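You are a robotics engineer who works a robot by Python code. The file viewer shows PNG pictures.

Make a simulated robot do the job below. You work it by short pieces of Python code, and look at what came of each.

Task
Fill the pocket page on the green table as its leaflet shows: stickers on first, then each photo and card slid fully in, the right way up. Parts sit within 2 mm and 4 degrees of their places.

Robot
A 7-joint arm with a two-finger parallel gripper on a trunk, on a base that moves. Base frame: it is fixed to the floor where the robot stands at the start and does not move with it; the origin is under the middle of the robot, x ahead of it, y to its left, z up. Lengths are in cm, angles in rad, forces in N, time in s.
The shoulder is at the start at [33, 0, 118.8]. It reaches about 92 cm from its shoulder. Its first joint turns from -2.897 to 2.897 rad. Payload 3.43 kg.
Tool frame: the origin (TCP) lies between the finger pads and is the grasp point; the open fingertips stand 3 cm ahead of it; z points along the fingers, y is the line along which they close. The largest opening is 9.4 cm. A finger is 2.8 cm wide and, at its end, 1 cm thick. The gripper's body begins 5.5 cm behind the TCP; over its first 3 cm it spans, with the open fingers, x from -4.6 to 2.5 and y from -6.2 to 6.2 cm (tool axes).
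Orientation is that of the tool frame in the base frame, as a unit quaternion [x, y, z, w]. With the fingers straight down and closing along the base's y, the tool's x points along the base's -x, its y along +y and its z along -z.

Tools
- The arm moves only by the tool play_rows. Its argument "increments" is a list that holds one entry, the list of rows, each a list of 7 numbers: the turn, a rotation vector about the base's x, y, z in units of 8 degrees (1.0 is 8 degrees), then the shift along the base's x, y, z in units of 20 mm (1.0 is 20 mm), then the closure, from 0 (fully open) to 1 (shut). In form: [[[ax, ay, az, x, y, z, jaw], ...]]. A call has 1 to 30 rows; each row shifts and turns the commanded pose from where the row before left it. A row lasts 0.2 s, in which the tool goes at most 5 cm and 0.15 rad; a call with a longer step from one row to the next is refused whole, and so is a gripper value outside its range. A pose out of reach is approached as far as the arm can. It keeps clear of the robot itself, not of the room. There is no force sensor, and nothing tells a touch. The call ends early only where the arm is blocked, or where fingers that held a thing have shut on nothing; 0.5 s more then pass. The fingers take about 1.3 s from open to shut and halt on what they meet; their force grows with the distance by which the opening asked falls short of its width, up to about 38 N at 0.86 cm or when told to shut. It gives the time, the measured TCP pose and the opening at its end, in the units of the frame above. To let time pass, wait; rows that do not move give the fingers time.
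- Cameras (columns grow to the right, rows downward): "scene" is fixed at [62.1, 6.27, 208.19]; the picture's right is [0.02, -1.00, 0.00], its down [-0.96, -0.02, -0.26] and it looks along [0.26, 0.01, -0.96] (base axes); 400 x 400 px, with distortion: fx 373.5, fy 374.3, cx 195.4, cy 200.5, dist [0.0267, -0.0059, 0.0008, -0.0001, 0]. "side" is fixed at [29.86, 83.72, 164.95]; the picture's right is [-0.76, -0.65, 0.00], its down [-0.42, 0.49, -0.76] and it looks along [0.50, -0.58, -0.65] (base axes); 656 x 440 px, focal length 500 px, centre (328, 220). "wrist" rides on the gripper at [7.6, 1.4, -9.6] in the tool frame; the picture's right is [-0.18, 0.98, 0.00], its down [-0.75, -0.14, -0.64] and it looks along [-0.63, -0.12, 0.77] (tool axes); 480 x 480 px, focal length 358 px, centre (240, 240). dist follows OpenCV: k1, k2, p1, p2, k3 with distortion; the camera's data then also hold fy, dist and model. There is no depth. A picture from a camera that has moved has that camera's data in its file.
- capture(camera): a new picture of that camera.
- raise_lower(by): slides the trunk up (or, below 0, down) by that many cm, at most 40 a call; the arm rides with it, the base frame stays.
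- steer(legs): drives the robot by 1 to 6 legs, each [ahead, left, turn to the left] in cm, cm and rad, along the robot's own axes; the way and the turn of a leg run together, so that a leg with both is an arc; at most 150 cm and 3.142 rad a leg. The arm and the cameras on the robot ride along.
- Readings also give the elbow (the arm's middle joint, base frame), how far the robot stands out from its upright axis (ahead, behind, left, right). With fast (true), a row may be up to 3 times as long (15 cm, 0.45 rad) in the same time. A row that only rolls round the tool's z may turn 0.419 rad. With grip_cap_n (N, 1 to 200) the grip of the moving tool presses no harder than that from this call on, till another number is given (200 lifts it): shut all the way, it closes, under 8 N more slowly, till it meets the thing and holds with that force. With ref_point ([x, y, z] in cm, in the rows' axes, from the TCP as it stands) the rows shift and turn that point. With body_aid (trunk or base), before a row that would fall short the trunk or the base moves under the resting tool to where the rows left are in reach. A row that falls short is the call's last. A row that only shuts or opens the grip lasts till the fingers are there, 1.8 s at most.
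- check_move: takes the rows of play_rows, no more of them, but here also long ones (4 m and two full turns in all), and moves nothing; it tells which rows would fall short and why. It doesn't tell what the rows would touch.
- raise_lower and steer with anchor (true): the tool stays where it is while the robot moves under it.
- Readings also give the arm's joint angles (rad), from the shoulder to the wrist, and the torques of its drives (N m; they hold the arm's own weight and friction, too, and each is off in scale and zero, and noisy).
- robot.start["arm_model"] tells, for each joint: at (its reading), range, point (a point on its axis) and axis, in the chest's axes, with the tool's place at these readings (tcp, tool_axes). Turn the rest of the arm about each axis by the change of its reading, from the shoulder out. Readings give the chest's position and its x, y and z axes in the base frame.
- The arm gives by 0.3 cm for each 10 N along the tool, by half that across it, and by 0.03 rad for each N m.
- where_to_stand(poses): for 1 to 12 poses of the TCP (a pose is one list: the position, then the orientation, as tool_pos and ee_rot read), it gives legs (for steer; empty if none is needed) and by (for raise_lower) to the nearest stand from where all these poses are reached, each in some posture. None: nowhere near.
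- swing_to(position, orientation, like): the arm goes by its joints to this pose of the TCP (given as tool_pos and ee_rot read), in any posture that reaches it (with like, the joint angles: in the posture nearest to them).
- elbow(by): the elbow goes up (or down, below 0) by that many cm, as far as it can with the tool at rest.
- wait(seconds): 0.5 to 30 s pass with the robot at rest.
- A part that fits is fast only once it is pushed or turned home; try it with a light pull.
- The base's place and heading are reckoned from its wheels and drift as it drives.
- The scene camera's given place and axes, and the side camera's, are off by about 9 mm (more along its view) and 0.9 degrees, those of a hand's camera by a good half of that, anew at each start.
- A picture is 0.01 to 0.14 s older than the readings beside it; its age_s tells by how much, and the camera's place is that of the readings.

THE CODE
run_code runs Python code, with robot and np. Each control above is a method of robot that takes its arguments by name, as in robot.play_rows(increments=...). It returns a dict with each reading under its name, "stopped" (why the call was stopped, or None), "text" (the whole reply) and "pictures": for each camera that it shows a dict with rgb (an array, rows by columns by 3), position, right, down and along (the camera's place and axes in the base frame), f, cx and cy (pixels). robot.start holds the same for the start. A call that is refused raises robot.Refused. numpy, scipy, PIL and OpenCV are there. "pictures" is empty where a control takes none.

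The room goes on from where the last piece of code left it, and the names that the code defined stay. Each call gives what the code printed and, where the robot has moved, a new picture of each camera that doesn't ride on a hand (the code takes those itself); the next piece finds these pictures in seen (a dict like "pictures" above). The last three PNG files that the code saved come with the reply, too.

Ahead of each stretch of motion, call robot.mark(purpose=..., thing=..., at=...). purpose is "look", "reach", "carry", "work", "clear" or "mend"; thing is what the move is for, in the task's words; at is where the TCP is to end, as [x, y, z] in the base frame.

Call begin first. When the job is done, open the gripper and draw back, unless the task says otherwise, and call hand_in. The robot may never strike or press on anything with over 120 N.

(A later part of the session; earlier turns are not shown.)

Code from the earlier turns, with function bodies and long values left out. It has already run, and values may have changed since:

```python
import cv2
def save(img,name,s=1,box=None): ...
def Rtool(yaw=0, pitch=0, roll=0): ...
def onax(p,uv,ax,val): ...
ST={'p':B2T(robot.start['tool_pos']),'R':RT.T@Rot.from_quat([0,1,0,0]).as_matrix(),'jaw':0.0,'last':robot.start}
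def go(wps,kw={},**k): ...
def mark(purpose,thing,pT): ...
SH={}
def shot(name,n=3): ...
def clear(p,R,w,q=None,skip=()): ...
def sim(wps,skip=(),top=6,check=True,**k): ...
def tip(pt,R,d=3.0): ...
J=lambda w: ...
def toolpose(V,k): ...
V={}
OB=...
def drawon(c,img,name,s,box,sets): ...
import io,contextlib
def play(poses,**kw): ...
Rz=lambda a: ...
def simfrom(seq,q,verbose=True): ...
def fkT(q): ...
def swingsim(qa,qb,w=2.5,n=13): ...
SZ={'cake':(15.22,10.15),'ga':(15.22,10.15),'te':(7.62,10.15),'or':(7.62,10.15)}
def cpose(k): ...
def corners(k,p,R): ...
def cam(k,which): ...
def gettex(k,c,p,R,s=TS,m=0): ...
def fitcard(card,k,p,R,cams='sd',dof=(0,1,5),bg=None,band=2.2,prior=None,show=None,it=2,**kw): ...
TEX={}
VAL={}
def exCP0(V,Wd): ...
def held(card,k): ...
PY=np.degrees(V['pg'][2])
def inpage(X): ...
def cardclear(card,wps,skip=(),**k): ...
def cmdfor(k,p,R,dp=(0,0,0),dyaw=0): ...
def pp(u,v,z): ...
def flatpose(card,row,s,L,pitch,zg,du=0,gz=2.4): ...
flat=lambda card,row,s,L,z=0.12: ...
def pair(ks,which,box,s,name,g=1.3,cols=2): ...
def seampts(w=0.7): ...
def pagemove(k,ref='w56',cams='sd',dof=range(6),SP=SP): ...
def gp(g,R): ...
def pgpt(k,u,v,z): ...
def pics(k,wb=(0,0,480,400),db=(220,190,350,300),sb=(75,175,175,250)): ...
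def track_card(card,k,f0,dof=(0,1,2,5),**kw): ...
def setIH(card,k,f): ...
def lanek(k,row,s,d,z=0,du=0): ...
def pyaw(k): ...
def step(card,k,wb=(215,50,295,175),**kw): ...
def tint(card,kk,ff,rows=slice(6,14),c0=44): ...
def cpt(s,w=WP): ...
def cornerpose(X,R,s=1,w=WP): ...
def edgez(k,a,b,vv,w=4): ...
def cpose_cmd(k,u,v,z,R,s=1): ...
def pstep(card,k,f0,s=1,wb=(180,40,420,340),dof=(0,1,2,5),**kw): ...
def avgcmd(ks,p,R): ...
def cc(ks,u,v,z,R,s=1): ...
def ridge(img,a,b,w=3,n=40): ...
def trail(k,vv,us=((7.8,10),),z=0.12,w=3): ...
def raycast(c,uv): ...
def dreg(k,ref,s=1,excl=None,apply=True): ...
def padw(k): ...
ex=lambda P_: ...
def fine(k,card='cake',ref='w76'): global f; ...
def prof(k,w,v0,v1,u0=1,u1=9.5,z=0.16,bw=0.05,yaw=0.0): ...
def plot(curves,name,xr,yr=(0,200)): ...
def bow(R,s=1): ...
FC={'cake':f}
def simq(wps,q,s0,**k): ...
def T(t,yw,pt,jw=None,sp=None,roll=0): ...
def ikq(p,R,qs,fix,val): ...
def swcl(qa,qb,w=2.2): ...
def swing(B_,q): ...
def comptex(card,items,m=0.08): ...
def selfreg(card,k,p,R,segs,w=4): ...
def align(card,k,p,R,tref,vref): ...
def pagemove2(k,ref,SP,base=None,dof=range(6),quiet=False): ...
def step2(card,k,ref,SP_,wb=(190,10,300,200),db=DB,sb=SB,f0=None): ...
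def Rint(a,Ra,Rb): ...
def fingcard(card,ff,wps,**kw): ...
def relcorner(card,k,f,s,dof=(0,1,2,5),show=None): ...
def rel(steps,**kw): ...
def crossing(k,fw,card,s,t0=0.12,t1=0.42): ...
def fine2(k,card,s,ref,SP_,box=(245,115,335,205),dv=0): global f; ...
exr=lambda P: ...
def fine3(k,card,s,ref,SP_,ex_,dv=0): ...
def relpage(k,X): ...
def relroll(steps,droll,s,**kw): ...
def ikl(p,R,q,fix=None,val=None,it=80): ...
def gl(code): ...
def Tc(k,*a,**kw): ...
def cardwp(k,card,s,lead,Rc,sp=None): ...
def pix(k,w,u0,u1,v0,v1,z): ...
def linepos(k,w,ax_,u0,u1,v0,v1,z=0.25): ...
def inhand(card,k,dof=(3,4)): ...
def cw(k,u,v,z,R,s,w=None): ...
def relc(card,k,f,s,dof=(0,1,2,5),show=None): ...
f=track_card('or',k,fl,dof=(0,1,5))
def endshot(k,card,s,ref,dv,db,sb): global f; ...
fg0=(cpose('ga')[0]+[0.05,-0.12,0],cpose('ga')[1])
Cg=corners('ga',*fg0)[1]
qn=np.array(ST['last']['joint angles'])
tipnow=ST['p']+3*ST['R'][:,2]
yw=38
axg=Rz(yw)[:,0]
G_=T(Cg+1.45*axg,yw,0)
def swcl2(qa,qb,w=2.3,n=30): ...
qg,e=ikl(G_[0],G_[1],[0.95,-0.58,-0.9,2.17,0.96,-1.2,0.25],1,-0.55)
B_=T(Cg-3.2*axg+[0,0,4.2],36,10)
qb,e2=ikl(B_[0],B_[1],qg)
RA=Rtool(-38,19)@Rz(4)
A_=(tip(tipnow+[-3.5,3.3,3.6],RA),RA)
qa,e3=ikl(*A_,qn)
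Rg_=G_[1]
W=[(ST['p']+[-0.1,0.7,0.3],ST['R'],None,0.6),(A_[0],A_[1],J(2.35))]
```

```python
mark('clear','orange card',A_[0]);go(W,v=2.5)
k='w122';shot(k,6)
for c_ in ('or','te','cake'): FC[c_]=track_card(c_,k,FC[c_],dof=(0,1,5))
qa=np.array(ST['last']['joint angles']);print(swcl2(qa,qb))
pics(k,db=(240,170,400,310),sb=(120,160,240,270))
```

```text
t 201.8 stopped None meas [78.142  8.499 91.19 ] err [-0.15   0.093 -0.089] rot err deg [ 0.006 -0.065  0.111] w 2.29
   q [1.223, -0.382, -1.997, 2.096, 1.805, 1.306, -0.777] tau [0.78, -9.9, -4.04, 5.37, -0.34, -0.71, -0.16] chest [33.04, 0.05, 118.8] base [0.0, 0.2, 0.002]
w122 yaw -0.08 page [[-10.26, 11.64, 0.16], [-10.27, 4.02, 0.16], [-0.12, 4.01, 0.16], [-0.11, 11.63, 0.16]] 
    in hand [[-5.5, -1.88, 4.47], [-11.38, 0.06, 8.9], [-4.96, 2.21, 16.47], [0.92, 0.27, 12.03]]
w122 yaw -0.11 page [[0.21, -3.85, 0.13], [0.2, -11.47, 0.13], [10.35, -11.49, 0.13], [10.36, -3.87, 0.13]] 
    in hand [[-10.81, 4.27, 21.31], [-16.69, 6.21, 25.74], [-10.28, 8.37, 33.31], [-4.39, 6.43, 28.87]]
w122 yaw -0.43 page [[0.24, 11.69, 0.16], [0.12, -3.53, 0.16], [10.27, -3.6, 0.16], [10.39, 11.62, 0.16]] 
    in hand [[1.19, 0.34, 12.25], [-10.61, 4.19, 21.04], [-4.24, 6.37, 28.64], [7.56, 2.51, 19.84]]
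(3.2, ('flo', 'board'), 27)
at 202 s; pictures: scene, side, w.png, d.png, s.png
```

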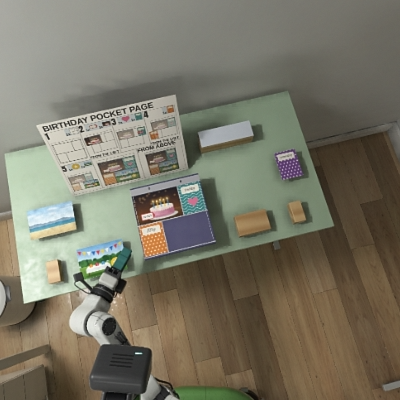

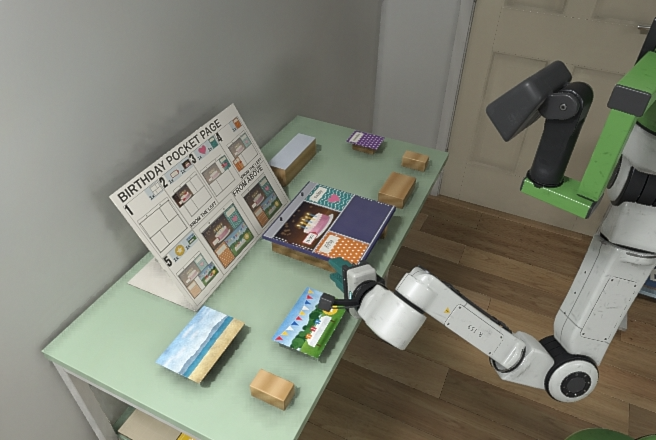

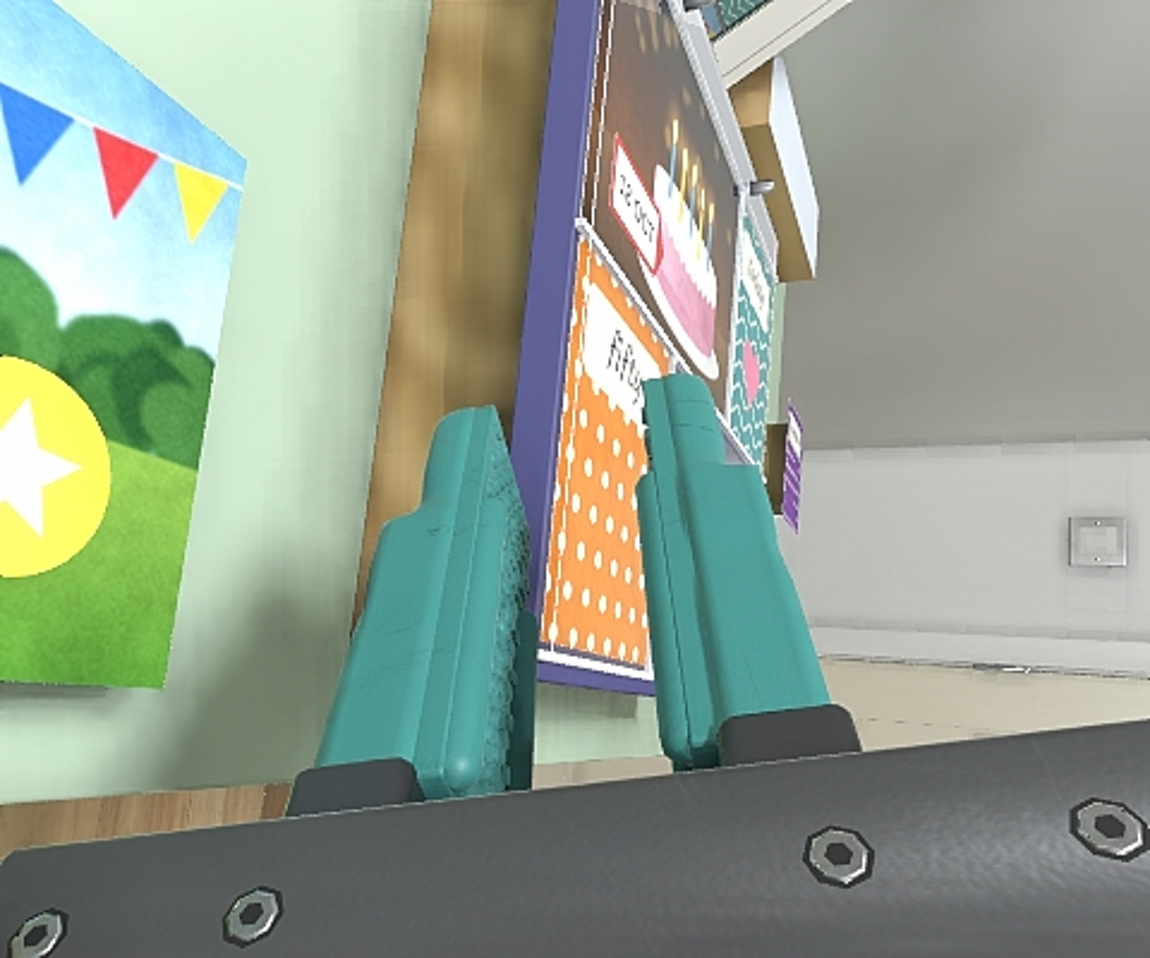

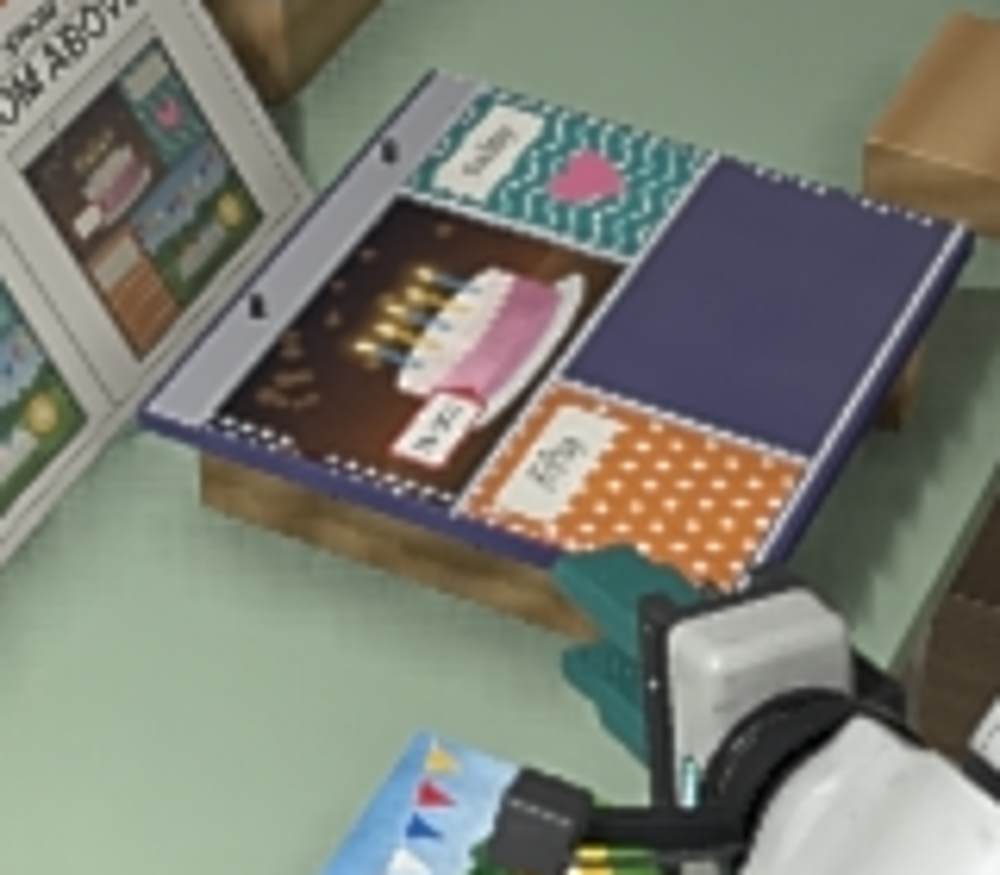

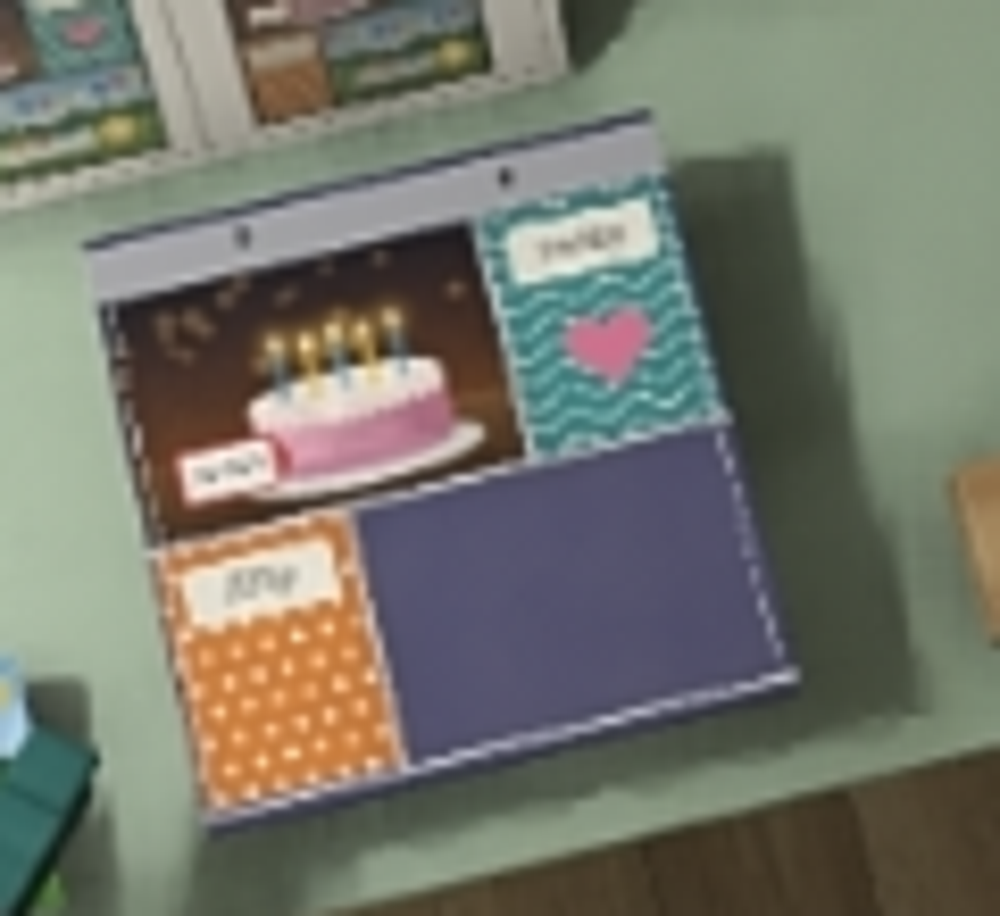

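```python
mark('reach','garden photo',G_[0])
swing(B_,qb)
k='w123';shot(k,6)
c=cam(k,'w');drawon(c,c['rgb'],'w.png',2.4,(0,0,480,400),[corners('ga',*fg0)])
c=cam(k,'s');drawon(c,c['rgb'],'s.png',10,(65,220,165,320),[corners('ga',*fg0)])
c=cam(k,'d');drawon(c,c['rgb'],'d.png',6,(250,230,430,380),[corners('ga',*fg0)])
```

```text
t 205.9 stopped None meas [70.962  5.072 88.17 ] err [-0.036 -0.012 -0.023] rot err deg [ 0.061  0.062 -0.033] w 2.29
   q [0.757, -0.586, -0.871, 2.45, 0.707, -1.218, 0.541] tau [-0.22, -2.94, -4.44, 6.06, 0.58, 0.61, -0.15] chest [33.03, 0.04, 118.81] base [0.0, 0.2, 0.002]
at 206 s; pictures: scene, side, w.png, s.png, d.png
```

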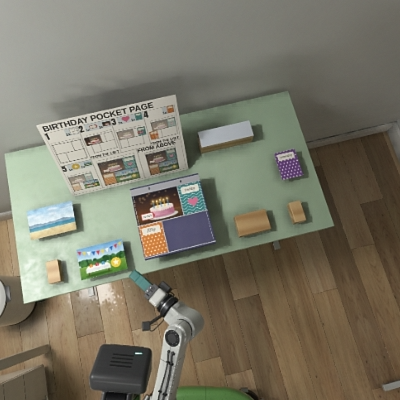

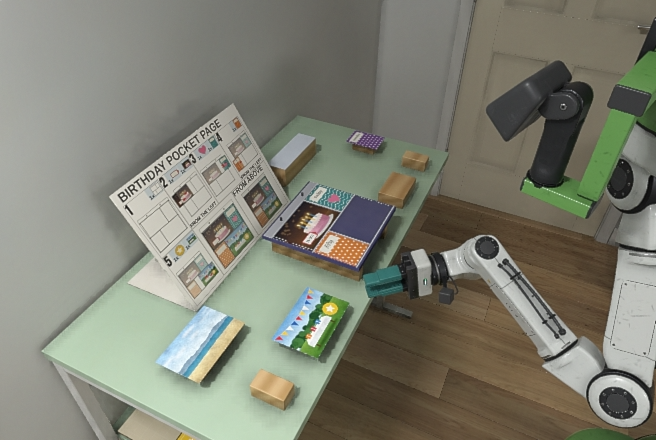

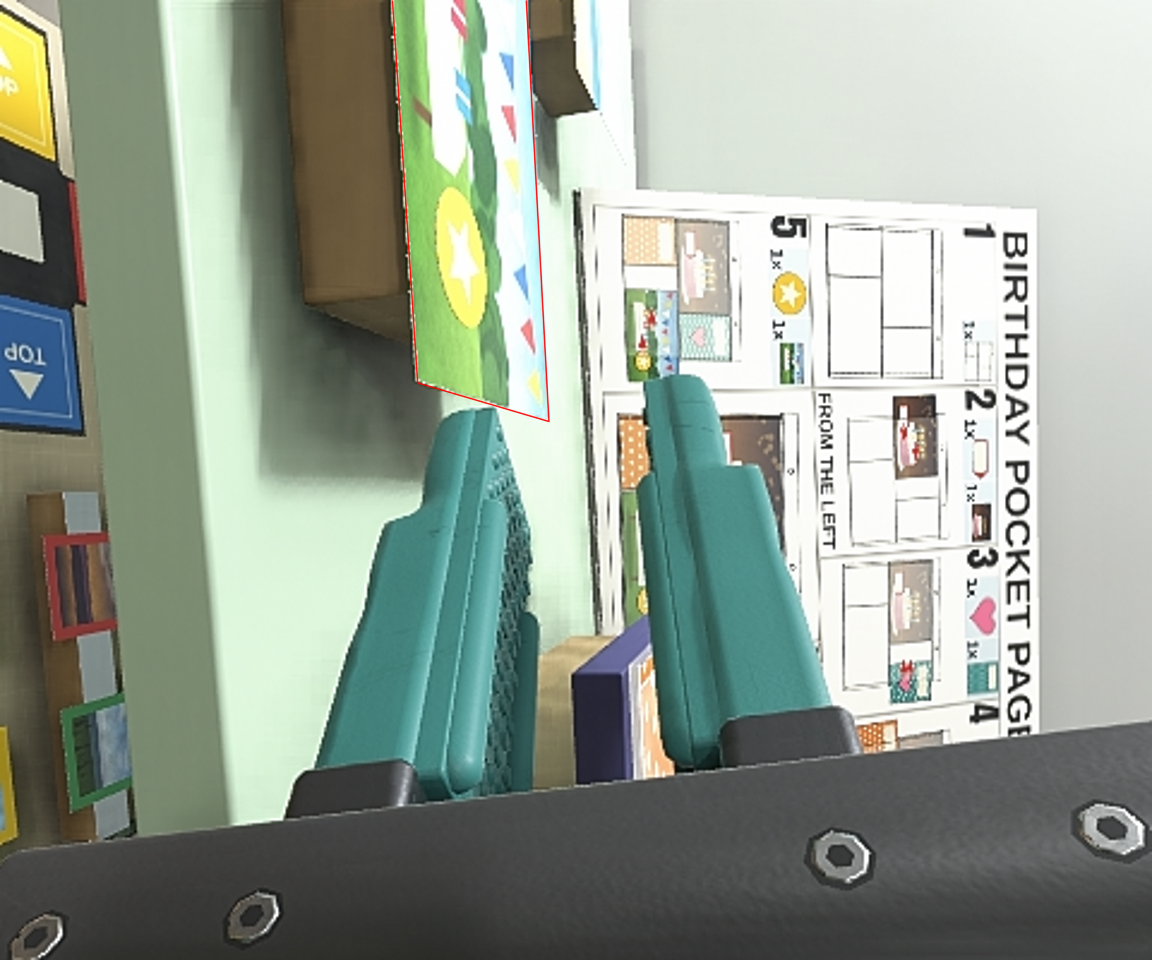

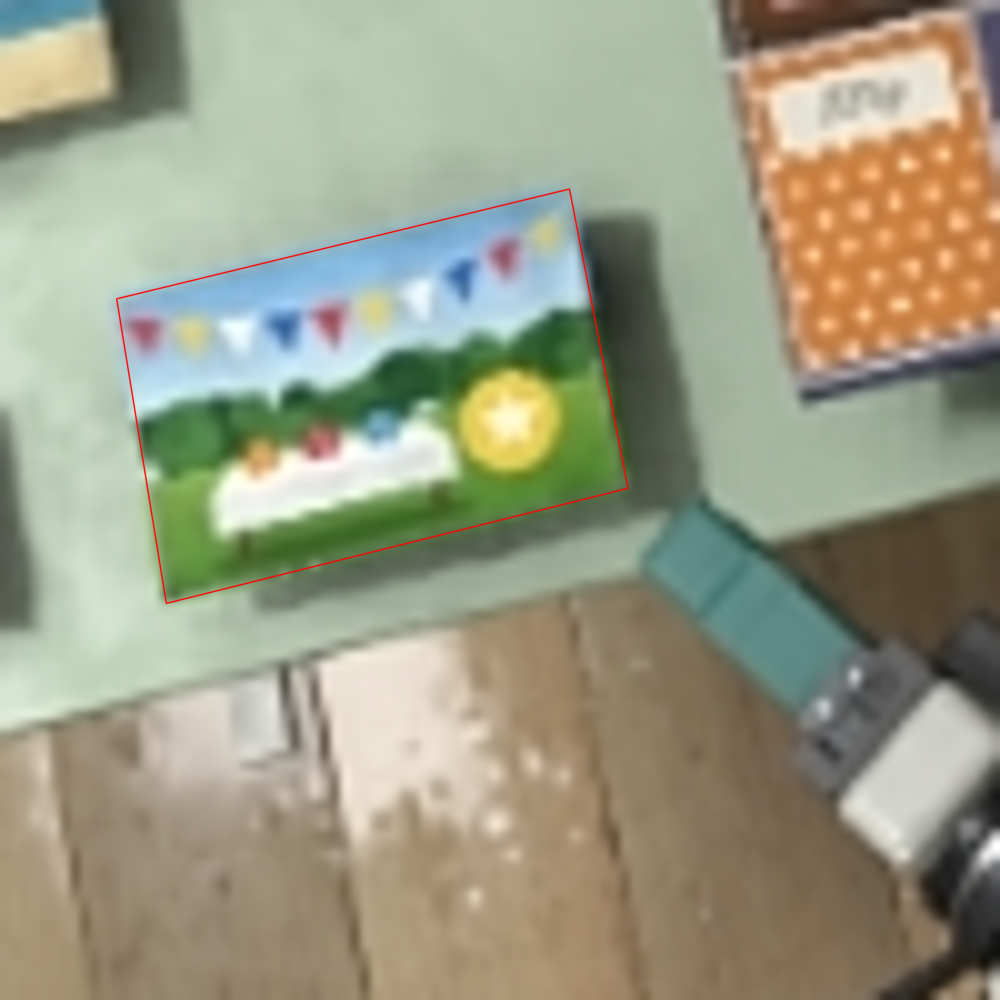

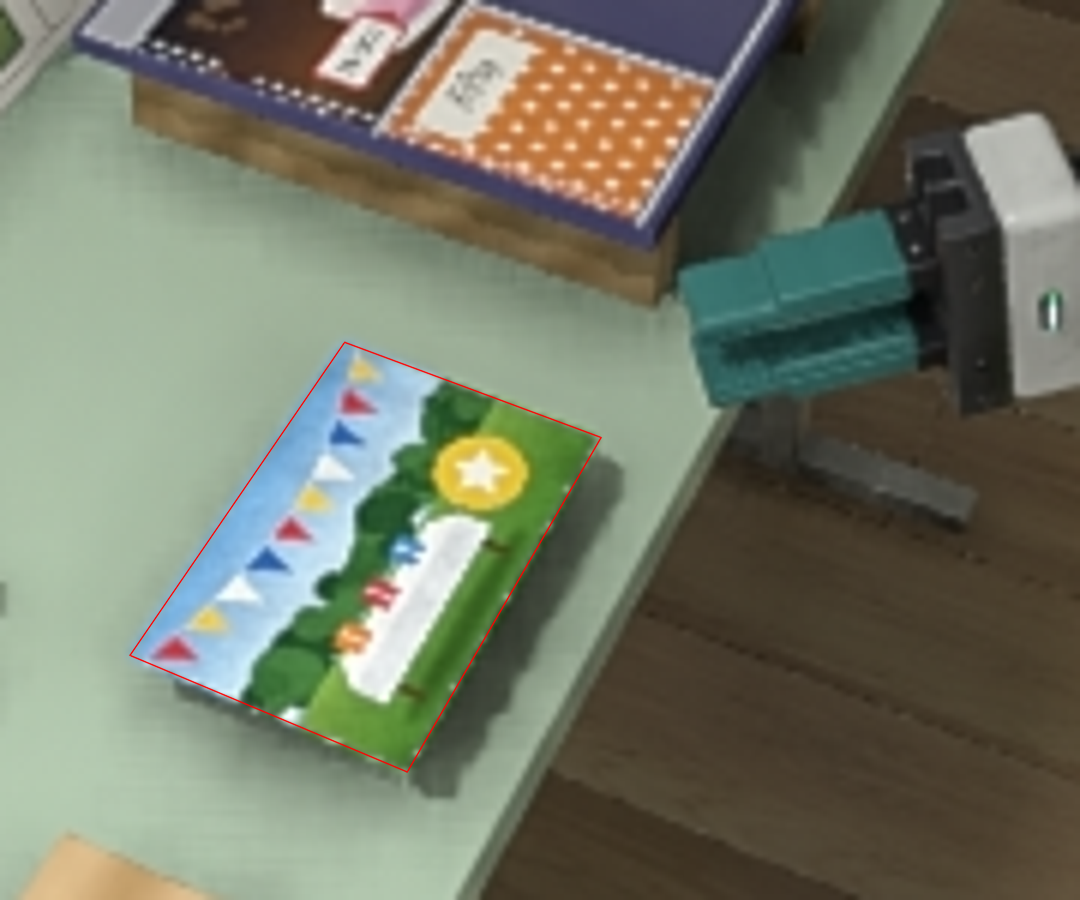

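```python
ims=[]
for kk,w in (('w39','w'),('w54','w'),('w55','w'),('w123','w'),('w123','d'),('w123','s')):
    tm=gettex('ga',cam(kk,w),*fg0,s=30,m=0.6);im=np.clip(tm,0,255).astype(np.uint8).copy();h_,w_=im.shape[:2];cv2.rectangle(im,(18,18),(w_-19,h_-19),(255,0,0),1);ims.append(im)
save(np.vstack([np.hstack(ims[:3]),np.hstack(ims[3:])]),'x.png',1)
print([k_ for k_ in SH][:70])
```

```text
['start', 'w1', 'w2', 'w3', 'w4', 'w5', 'w6', 'w7', 'w8', 'w9', 'w10', 'w11', 'w12', 'w13', 'w14', 'w15', 'w16', 'w17', 'w18', 'w19', 'w20', 'w21', 'w22', 'w23', 'w24', 'w25', 'w26', 'w27', 'w28', 'w29', 'w30', 'w31', 'w32', 'w33', 'w34', 'w35', 'w36', 'w37', 'w38', 'w39', 'w40', 'w41', 'w42', 'w43', 'w44', 'w45', 'w46', 'w47', 'w48', 'w49', 'w50', 'w51', 'w52', 'w53', 'w54', 'w55', 'w56', 'w57', 'w58', 'w59', 'w60', 'w61', 'w62', 'w63', 'w64', 'w65', 'w66', 'w67', 'w68', 'w69']
at 206 s; pictures: x.png
```

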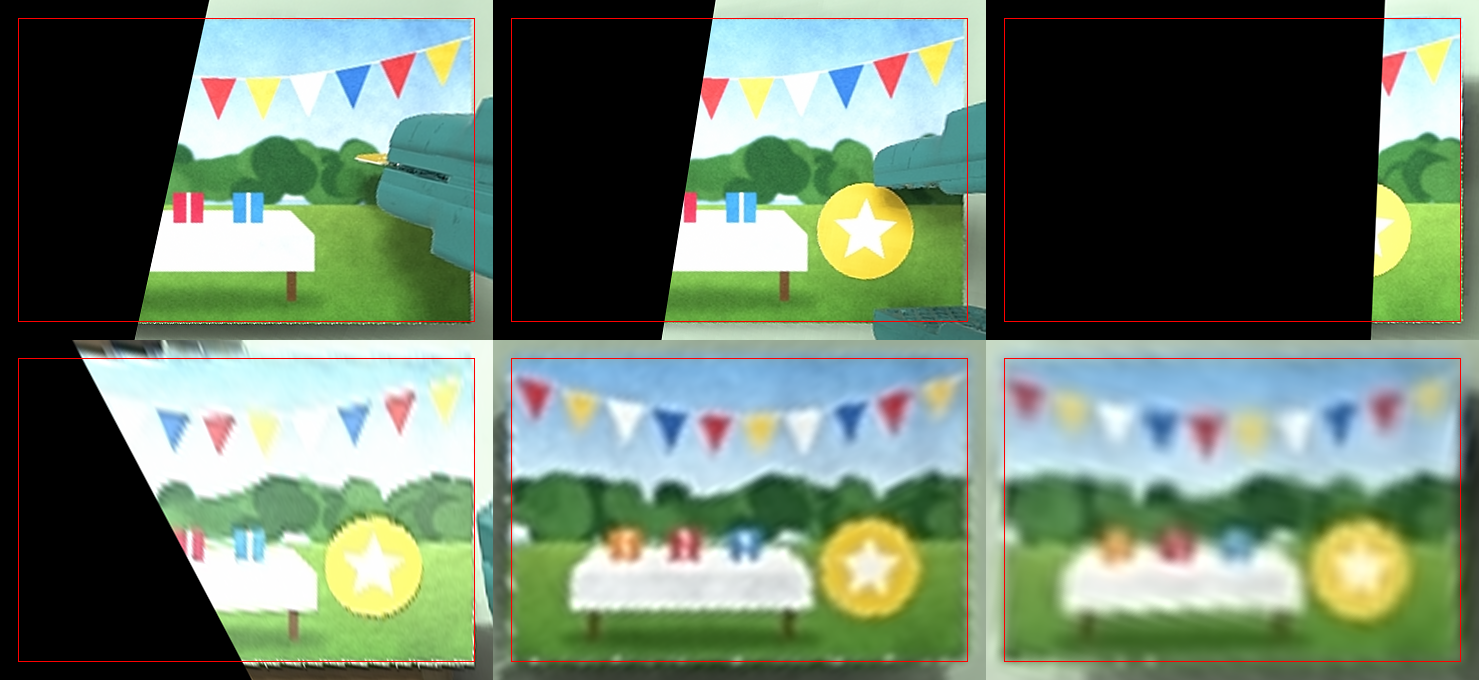

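```python
g54=selfreg('ga','w54',fg0[0]+[0,0.12,0],fg0[1],[(0,1,0.38,0.76),(1,2,0.72,0.97),(1,2,0.08,0.36),(2,3,0.03,0.5)])
print(g54[0]-fg0[0])
TEX['ga'],VAL['ga']=comptex('ga',[('w54','w',g54,1)])
k='w123'
f=fitcard('ga',k,*fg0,cams='sd',dof=(0,1,2,5),band=-1.5);fd_=fitcard('ga',k,*f,cams='d',dof=(0,1,5),band=-1.5);fs_=fitcard('ga',k,*f,cams='s',dof=(0,1,5),band=-1.5)
td=gettex('ga',cam(k,'d'),*fd_);m_=cv2.erode(VAL['ga'],np.ones((9,9)))>0;tw=TEX['ga'];bw=cv2.GaussianBlur(tw,(0,0),2.5)
ok=m_&(bw.max(2)<245);Am=np.c_[td[ok],np.ones(ok.sum())];M_=np.linalg.lstsq(Am,bw[ok],rcond=None)[0];td2=np.clip(td@M_[:3]+M_[3],0,258).astype(np.float32)
a_=cv2.GaussianBlur(cv2.erode(VAL['ga'],np.ones((15,15))),(0,0),2.5)[...,None]*VAL['ga'][...,None];TEX['ga']=(a_*tw+(1-a_)*td2).astype(np.float32);VAL['ga']=None
f=fitcard('ga',k,*f,cams='sd',dof=(0,1,2,5),band=-1.5,show='y.png');fitcard('ga',k,*f,cams='sd',dof=(0,1,2,5),band=2.2)
fw=fitcard('ga',k,*f,cams='w',dof=(0,1,2,5),band=-4,it=3);print(fg0[0])
bc=onax(cam(k,'w'),np.array([304,303])/2.4,2,80.07);print('block corner',bc,(bc-corners('ga',*f)[1])@axg)
save(np.clip(TEX['ga'],0,255).astype(np.uint8),'x.png',3)
```

```text
w54 [80.936 16.517 83.423] [-0.19  0.26  0.01 -0.08  0.07  0.   -0.24  0.16  0.01]
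[-0.024  0.099 -0.049]
ga w123 sd p [80.978 16.449 83.544] rot [0.    0.    0.439] sd [0.003 0.005 0.007 0.008] blur [0.369 0.173 0.121 0.1  ] rms 6.2
ga w123 d p [80.98  16.452 83.544] rot [0.    0.    0.427] sd [0.003 0.003 0.009] blur [0.118 0.104] rms 6.3
ga w123 s p [80.968 16.443 83.544] rot [0.    0.    0.501] sd [0.006 0.006 0.018] blur [0.373 0.177] rms 5.9
ga w123 sd p [80.973 16.466 83.561] rot [0.    0.    0.464] sd [0.002 0.003 0.005 0.003] blur [0.4   0.208 0.105 0.224] rms 5.4
ga w123 sd p [80.976 16.463 83.545] rot [0.   0.   0.45] sd [0.002 0.003 0.005 0.003] blur [0.395 0.186 0.165 0.239] rms 5.3
ga w123 w p [80.772 16.4   83.55 ] rot [0.   0.   0.47] sd [0.004 0.002 0.001 0.003] blur [0.172 0.135] rms 5.7
[80.96  16.417 83.472]
block corner [77.392 11.104 80.07 ] 2.5379663782462565
at 206 s; pictures: y.png, x.png
```

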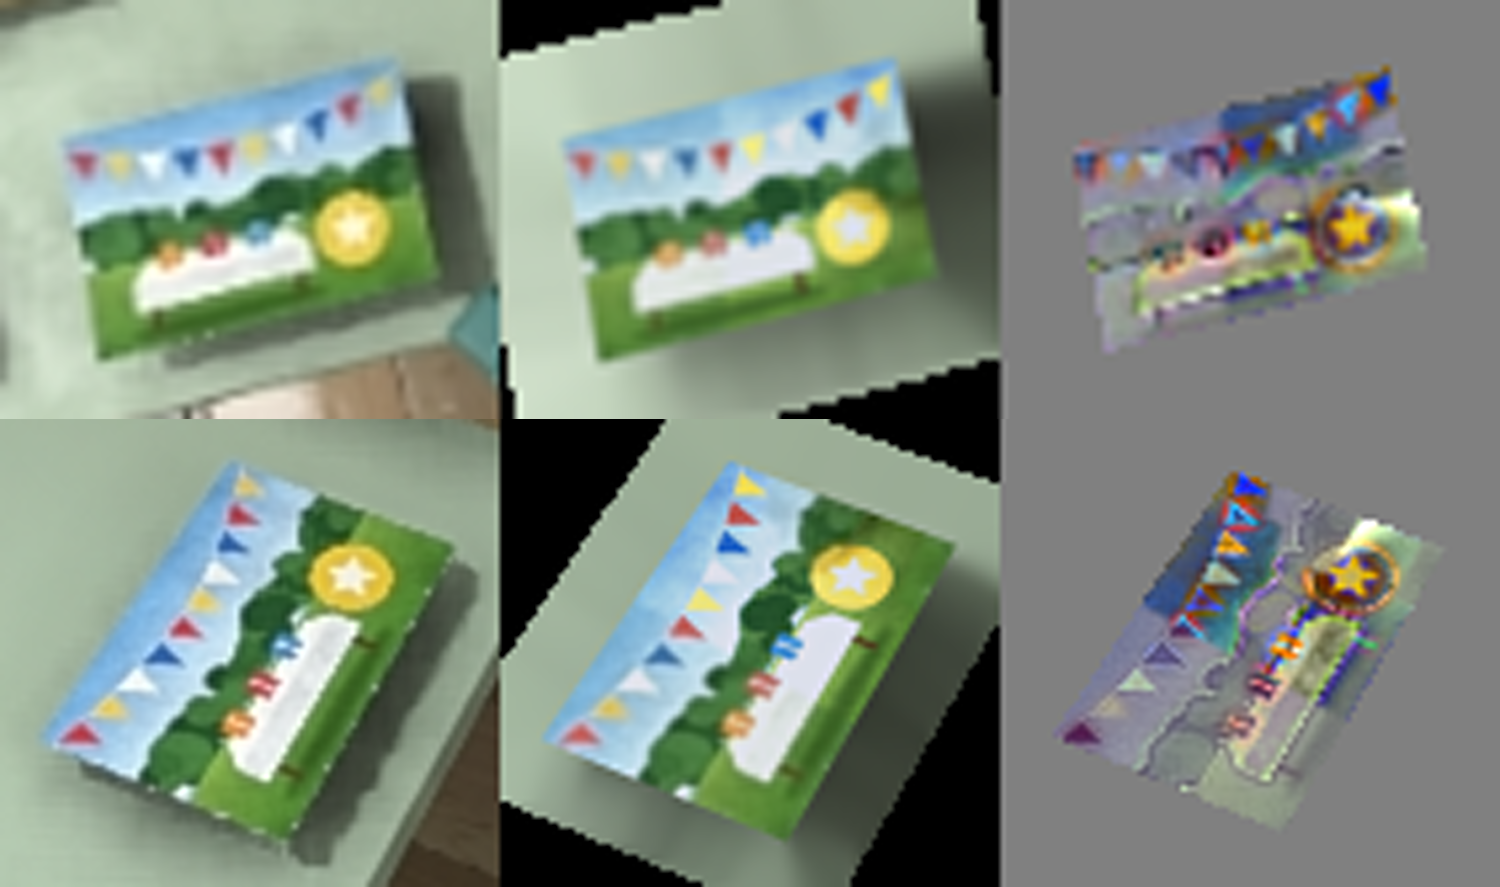

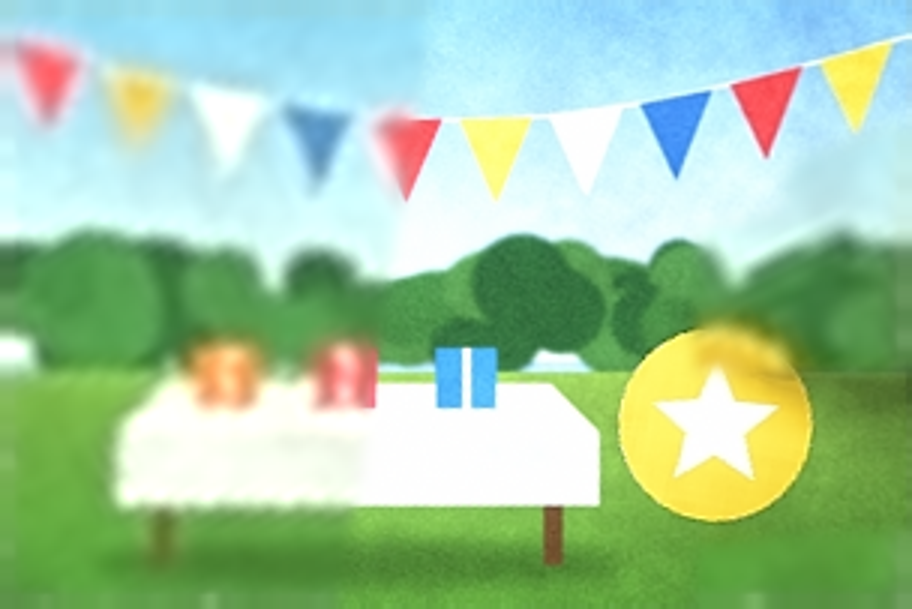

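```python
TEX['gw']=TEX['ga'];VAL['gw']=None;SZ['gw']=SZ['ga'];TEX['ga']=td.astype(np.float32)
f=track_card('ga',k,fd_);print(f[0])
Cw=corners('ga',*fw)[1]-[0,0,0.0]
W=[Tc(k,Cw-2.4*axg+[0,0,1.0],37.5,2.5),Tc(k,Cw-0.8*axg,38,0),Tc(k,Cw+1.6*axg,38,0,None,0.9)]
sim(W,v=1.5,w=0.06,skip=('garden',));fingcard('ga',fw,W,v=1.5,w=0.06)
go(W,v=1.5,w=0.06)
k='w124';shot(k,6);f=track_card('ga',k,f)
c=cam(k,'w');p_,R_=toolpose(V,k);print(np.round((corners('ga',*fw)-p_)@R_,2))
with contextlib.redirect_stdout(io.StringIO()): g_=fitcard('gw',k,*fw,cams='w',dof=(2,),band=-2.5,it=2)
print(np.round((corners('ga',*g_)-p_)@R_,2))
drawon(c,c['rgb'],'w.png',3.2,(120,0,400,360),[corners('ga',*fw)]);save(SH[k]['d'],'d.png',6,(250,230,430,380))
```

```text
w123 yaw 0.2 page [[-12.05, 33.48, -3.89], [-11.99, 18.26, -3.89], [-1.84, 18.3, -3.89], [-1.9, 33.52, -3.89]] 
    in hand [[12.53, -1.91, 15.71], [0.15, -3.43, 6.99], [-5.75, -1.99, 15.12], [6.63, -0.46, 23.84]]
[80.972 16.461 83.558]
8 rows; end q [ 0.79 -0.52 -0.86  2.18  1.03 -1.05  0.27] ik err 0.0
   [(('flo', 'table'), (0.91, 4)), (('rail', 'table'), (1.88, 7)), (('motor', 'table'), (2.11, 7)), (('body', 'table'), (3.27, 7)), (('fup', 'board'), (4.1, 1)), (('flo', 'board'), (4.12, 0))]
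8 rows: every row is in reach
   fup [5.44, 4.42, 3.35, 1.96, 1.24, 1.21, 1.21, 1.21]
   flo [3.6, 3.07, 2.48, 1.66, 1.11, 1.09, 1.09, 1.09]
t 207.9 stopped None meas [74.809  8.016 83.6  ] err [0.117 0.04  0.013] rot err deg [ 0.015 -0.113 -0.161] w 2.29
   q [0.782, -0.52, -0.864, 2.187, 1.025, -1.035, 0.278] tau [0.46, -3.13, -4.42, 6.51, 0.65, 0.36, -0.05] chest [33.03, 0.04, 118.72] base [0.0, 0.2, 0.002]
w124 yaw 0.21 page [[-12.05, 33.48, -3.89], [-11.99, 18.26, -3.89], [-1.84, 18.3, -3.89], [-1.9, 33.52, -3.89]] 
    in hand [[11.99, -0.02, 10.59], [-0.1, -0.04, 1.34], [-6.26, -0.06, 9.4], [5.83, -0.04, 18.65]]
[[12.07 -0.02 10.39]
 [-0.03 -0.04  1.15]
 [-6.19 -0.06  9.21]
 [ 5.9  -0.04 18.45]]
[[12.07  0.03 10.39]
 [-0.03  0.01  1.15]
 [-6.19 -0.01  9.21]
 [ 5.9   0.01 18.45]]
at 208 s; pictures: scene, side, w.png, d.png
```

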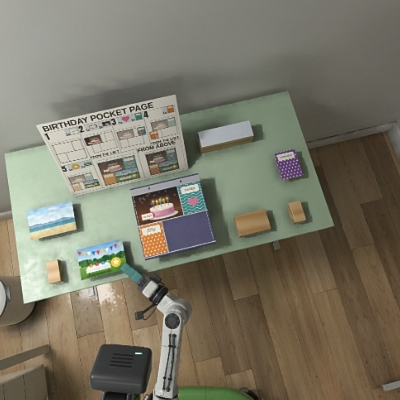

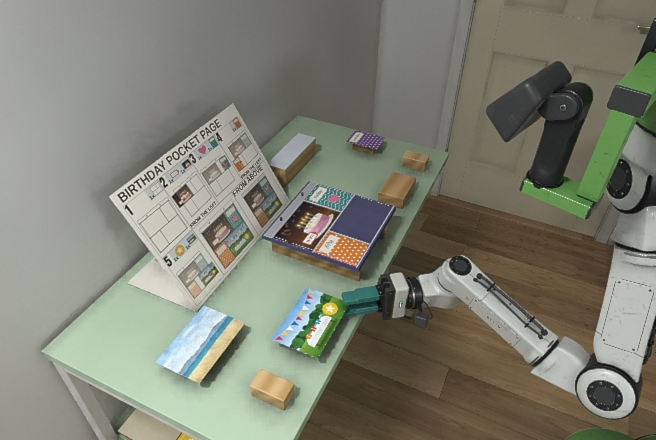

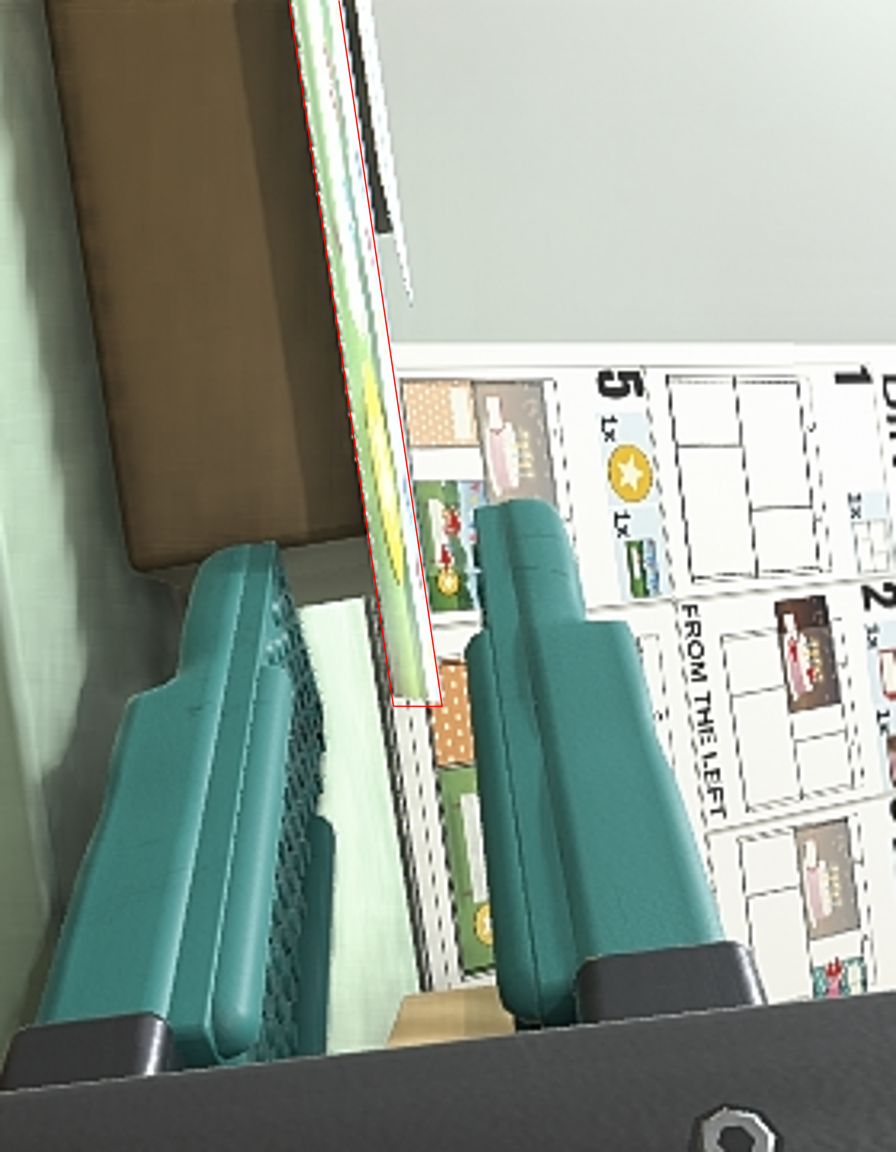

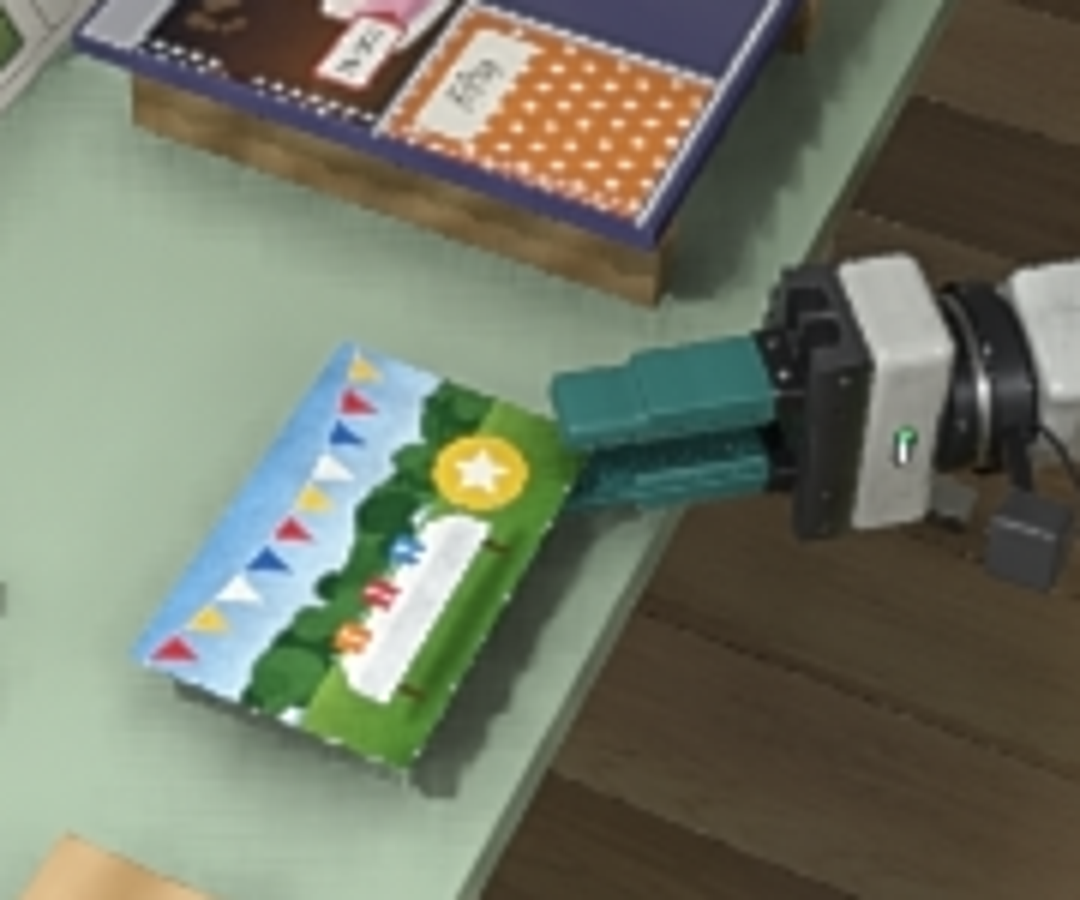

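```python
p_=ST['p']+[0,0,0.08]
play([(p_,ST['R'].copy(),J(1.7)),(p_,ST['R'].copy(),1.0)],grip_cap_n=12)
k='w125';shot(k,6);f=track_card('ga',k,f);setIH('ga',k,f)
c=cam(k,'w');drawon(c,c['rgb'],'w.png',4,(140,0,380,280),[corners('ga',*held('ga',k))])
OB['garden']=([77.3,10.7,80],[84.7,22.2,83.45])
for w in 'sd':
    print(w,'front R',linepos('w123',w,0,-11.1,-10.1,-11,-5),'front M',linepos('w123',w,0,-11.1,-10.1,-3,3),'mid M',linepos('w123',w,0,-.7,.6,-3,3),'lip R',linepos('w123',w,1,-10,-.6,-11.7,-10.6,.28))
for c_ in ('or','te','cake'): FC[c_]=track_card(c_,k,FC[c_],dof=(0,1,5))
Rc=Rz(PY-0.12);ld=pp(-5.3,-11.45,0.2)
l0=corners('ga',*held('ga',k))[[0,3]].mean(0);print(l0,ld)
W=[cardwp(k,'ga',-1,l0+[-0.2,0,2.2],Rc,1.5),cardwp(k,'ga',-1,l0+[-0.5,-2.0,6.6],Rc),cardwp(k,'ga',-1,[80.8,13,92.0],Rc),cardwp(k,'ga',-1,[82.3,-10,91.6],Rc),cardwp(k,'ga',-1,ld+[0,2.2,2.2],Rc),cardwp(k,'ga',-1,ld+[0,0.0,0.85],Rc,2)]
sim(W,v=4.2);cardclear('ga',W,v=4.2)
```

```text
t 209.5 stopped None meas [74.75   8.105 83.7  ] err [0.058 0.128 0.033] rot err deg [ 0.105  0.022 -0.161] w 0.0
   q [0.782, -0.518, -0.864, 2.189, 1.023, -1.035, 0.283] tau [0.67, -2.68, -4.66, 7.12, 0.71, 0.29, -0.1] chest [33.03, 0.04, 118.72] base [0.0, 0.2, 0.002]
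w125 yaw 0.3 page [[-12.06, 33.47, -3.78], [-11.98, 18.25, -3.78], [-1.83, 18.3, -3.78], [-1.91, 33.52, -3.78]] 
    in hand [[11.95, 0.02, 10.64], [-0.15, 0.01, 1.41], [-6.31, 0.01, 9.49], [5.8, 0.03, 18.71]]
s front R (np.float64(-10.641), 87, np.float64(0.16)) front M (np.float64(-10.627), 91, np.float64(0.17)) mid M (np.float64(-0.019), 107, np.float64(0.15)) lip R (np.float64(-11.158), 43, np.float64(0.16))
d front R (np.float64(-10.608), 123, np.float64(0.15)) front M (np.float64(-10.594), 131, np.float64(0.15)) mid M (np.float64(0.014), 136, np.float64(0.16)) lip R (np.float64(-11.101), 85, np.float64(0.03))
w125 yaw -0.09 page [[-10.26, 11.64, 0.16], [-10.27, 4.02, 0.16], [-0.12, 4.01, 0.16], [-0.11, 11.63, 0.16]] 
    in hand [[-6.44, 3.93, -1.26], [-12.47, 3.92, -5.92], [-18.67, 3.93, 2.11], [-12.65, 3.94, 6.77]]
w125 yaw -0.1 page [[0.21, -3.85, 0.13], [0.2, -11.47, 0.13], [10.35, -11.49, 0.13], [10.36, -3.87, 0.13]] 
    in hand [[-25.1, 3.9, -2.42], [-31.13, 3.89, -7.08], [-37.34, 3.9, 0.94], [-31.31, 3.91, 5.61]]
w125 yaw -0.44 page [[0.24, 11.69, 0.16], [0.12, -3.53, 0.16], [10.27, -3.6, 0.16], [10.39, 11.62, 0.16]] 
    in hand [[-12.81, 3.94, 7.09], [-24.79, 3.93, -2.29], [-31.05, 3.93, 5.7], [-19.06, 3.95, 15.08]]
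[80.901 24.068 83.666] [ 82.769 -20.87   87.65 ]
16 rows; end q [ 1.1   0.36 -0.52  1.65  1.72 -1.46  0.39] ik err 0.0
   [(('flo', 'garden'), (0.77, 0)), (('fup', 'garden'), (0.9, 0)), (('rail', 'table'), (1.97, 0)), (('motor', 'table'), (2.39, 0)), (('flo', 'table'), (2.41, 0)), (('flo', 'board'), (2.64, 3))]
16 rows: every row is in reach
  card board [6.8, 6.4, 5.6, 4.4, 4.1, 4.4, 4.4, 4.3, 4.3, 4.2, 4.1, 3.9, 3.1, 2.1, 1.3, 0.9]
  card garden [0.4, 1.7, 4.9, 7.3, 8.2, 8.5, 8.8, 10.5, 13.3, 16.5, 20.0, 23.7, 27.6, 30.4, 31.7, 32.0]
at 210 s; pictures: scene, side, w.png
```

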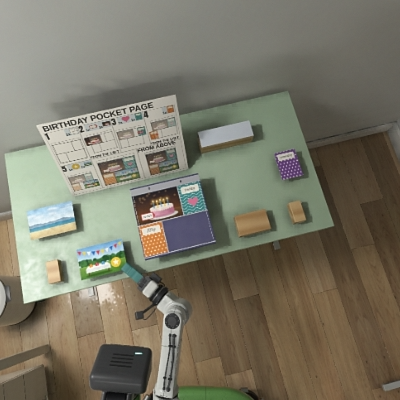

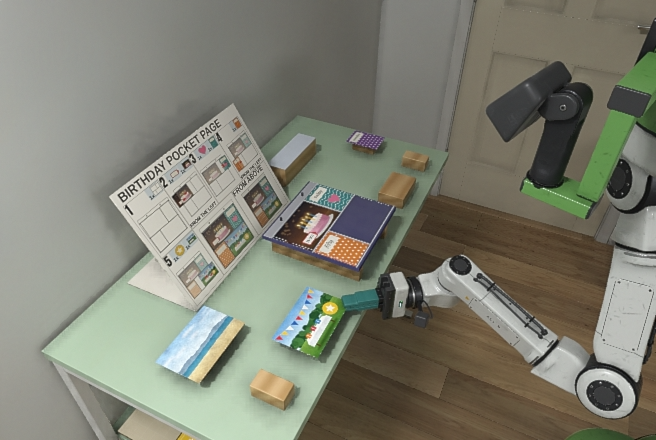

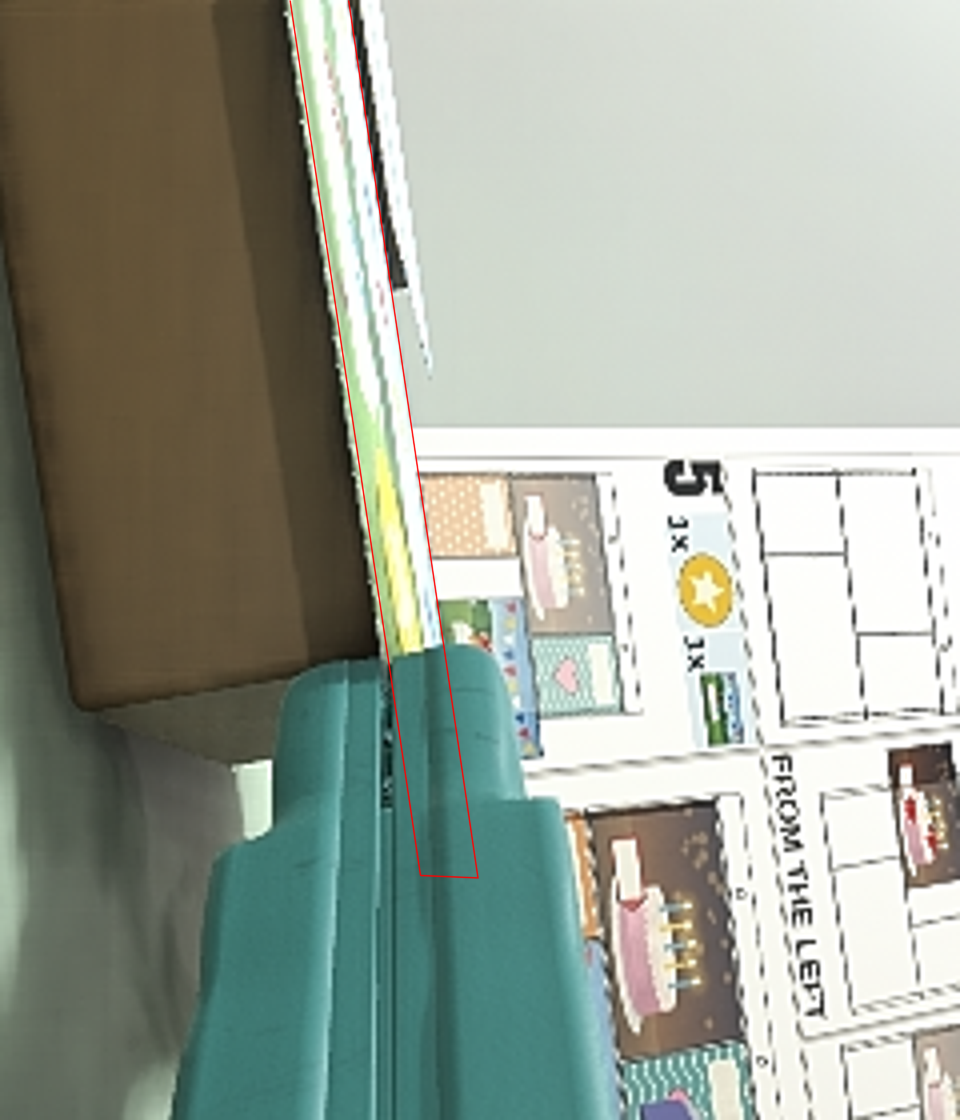

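```python
mark('carry','garden photo to the front right pocket',cardwp(k,'ga',-1,ld,Rc)[0])
go(W,v=4.2)
DR=(310,150,450,260);SR=(170,180,280,270)
def step3(card,k,wb=(180,0,280,180),dof=range(6),f0=None):
    shot(k,6);h=f0 or held(card,k);print('held',np.round(inpage(corners(card,*h)),2).tolist())
    f4=track_card(card,k,h);f6=track_card(card,k,f4,dof=dof)
    for c_ in ('or','te','cake'):
        with contextlib.redirect_stdout(io.StringIO()): g=track_card(c_,k,FC[c_])
        print('   ',c_,np.round(inpage(g[0])[0],3),round(np.degrees(np.arctan2(-g[1][0,1],g[1][1,1]))-PY,2),end='')
    print();pics(k,wb,DR,SR);c=cam(k,'w');drawon(c,c['rgb'],'w.png',1150/max(wb[3]-wb[1],wb[2]-wb[0]),wb,[corners(card,*h)] if f0 is None else []);return f4
f=step3('ga','w126')
```

```text
t 213.2 stopped None meas [ 76.612 -36.836  88.7  ] err [0.169 0.079 0.22 ] rot err deg [-0.252  0.059 -0.073] w 0.0
   q [1.098, 0.367, -0.522, 1.655, 1.717, -1.459, 0.398] tau [0.53, 13.79, 1.57, 6.76, 0.81, 0.56, -0.07] chest [33.04, 0.02, 118.73] base [0.0, 0.2, 0.002]
held [[-10.32, -11.57, 1.17], [-10.33, -26.79, 1.22], [-0.18, -26.79, 1.23], [-0.17, -11.57, 1.18]]
w126 yaw -0.14 page [[-10.3, -11.43, 1.13], [-10.34, -26.65, 1.18], [-0.19, -26.67, 1.19], [-0.15, -11.45, 1.14]] 
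    in hand [[12.05, -0.02, 10.74], [-0.03, -0.02, 1.49], [-6.2, -0.02, 9.55], [5.89, -0.02, 18.8]]
w126 yaw -0.14 page [[-10.3, -11.43, 1.14], [-10.34, -26.65, 1.19], [-0.19, -26.67, 1.18], [-0.15, -11.45, 1.13]] 
    in hand [[12.05, -0.01, 10.74], [-0.03, -0.01, 1.49], [-6.2, -0.03, 9.55], [5.89, -0.03, 18.8]]
    or [-5.19   7.821  0.149] -0.09    te [ 5.277 -7.669  0.136] -0.11    cake [5.251 4.051 0.169] -0.44
at 213 s; pictures: scene, side, d.png, s.png, w.png
```

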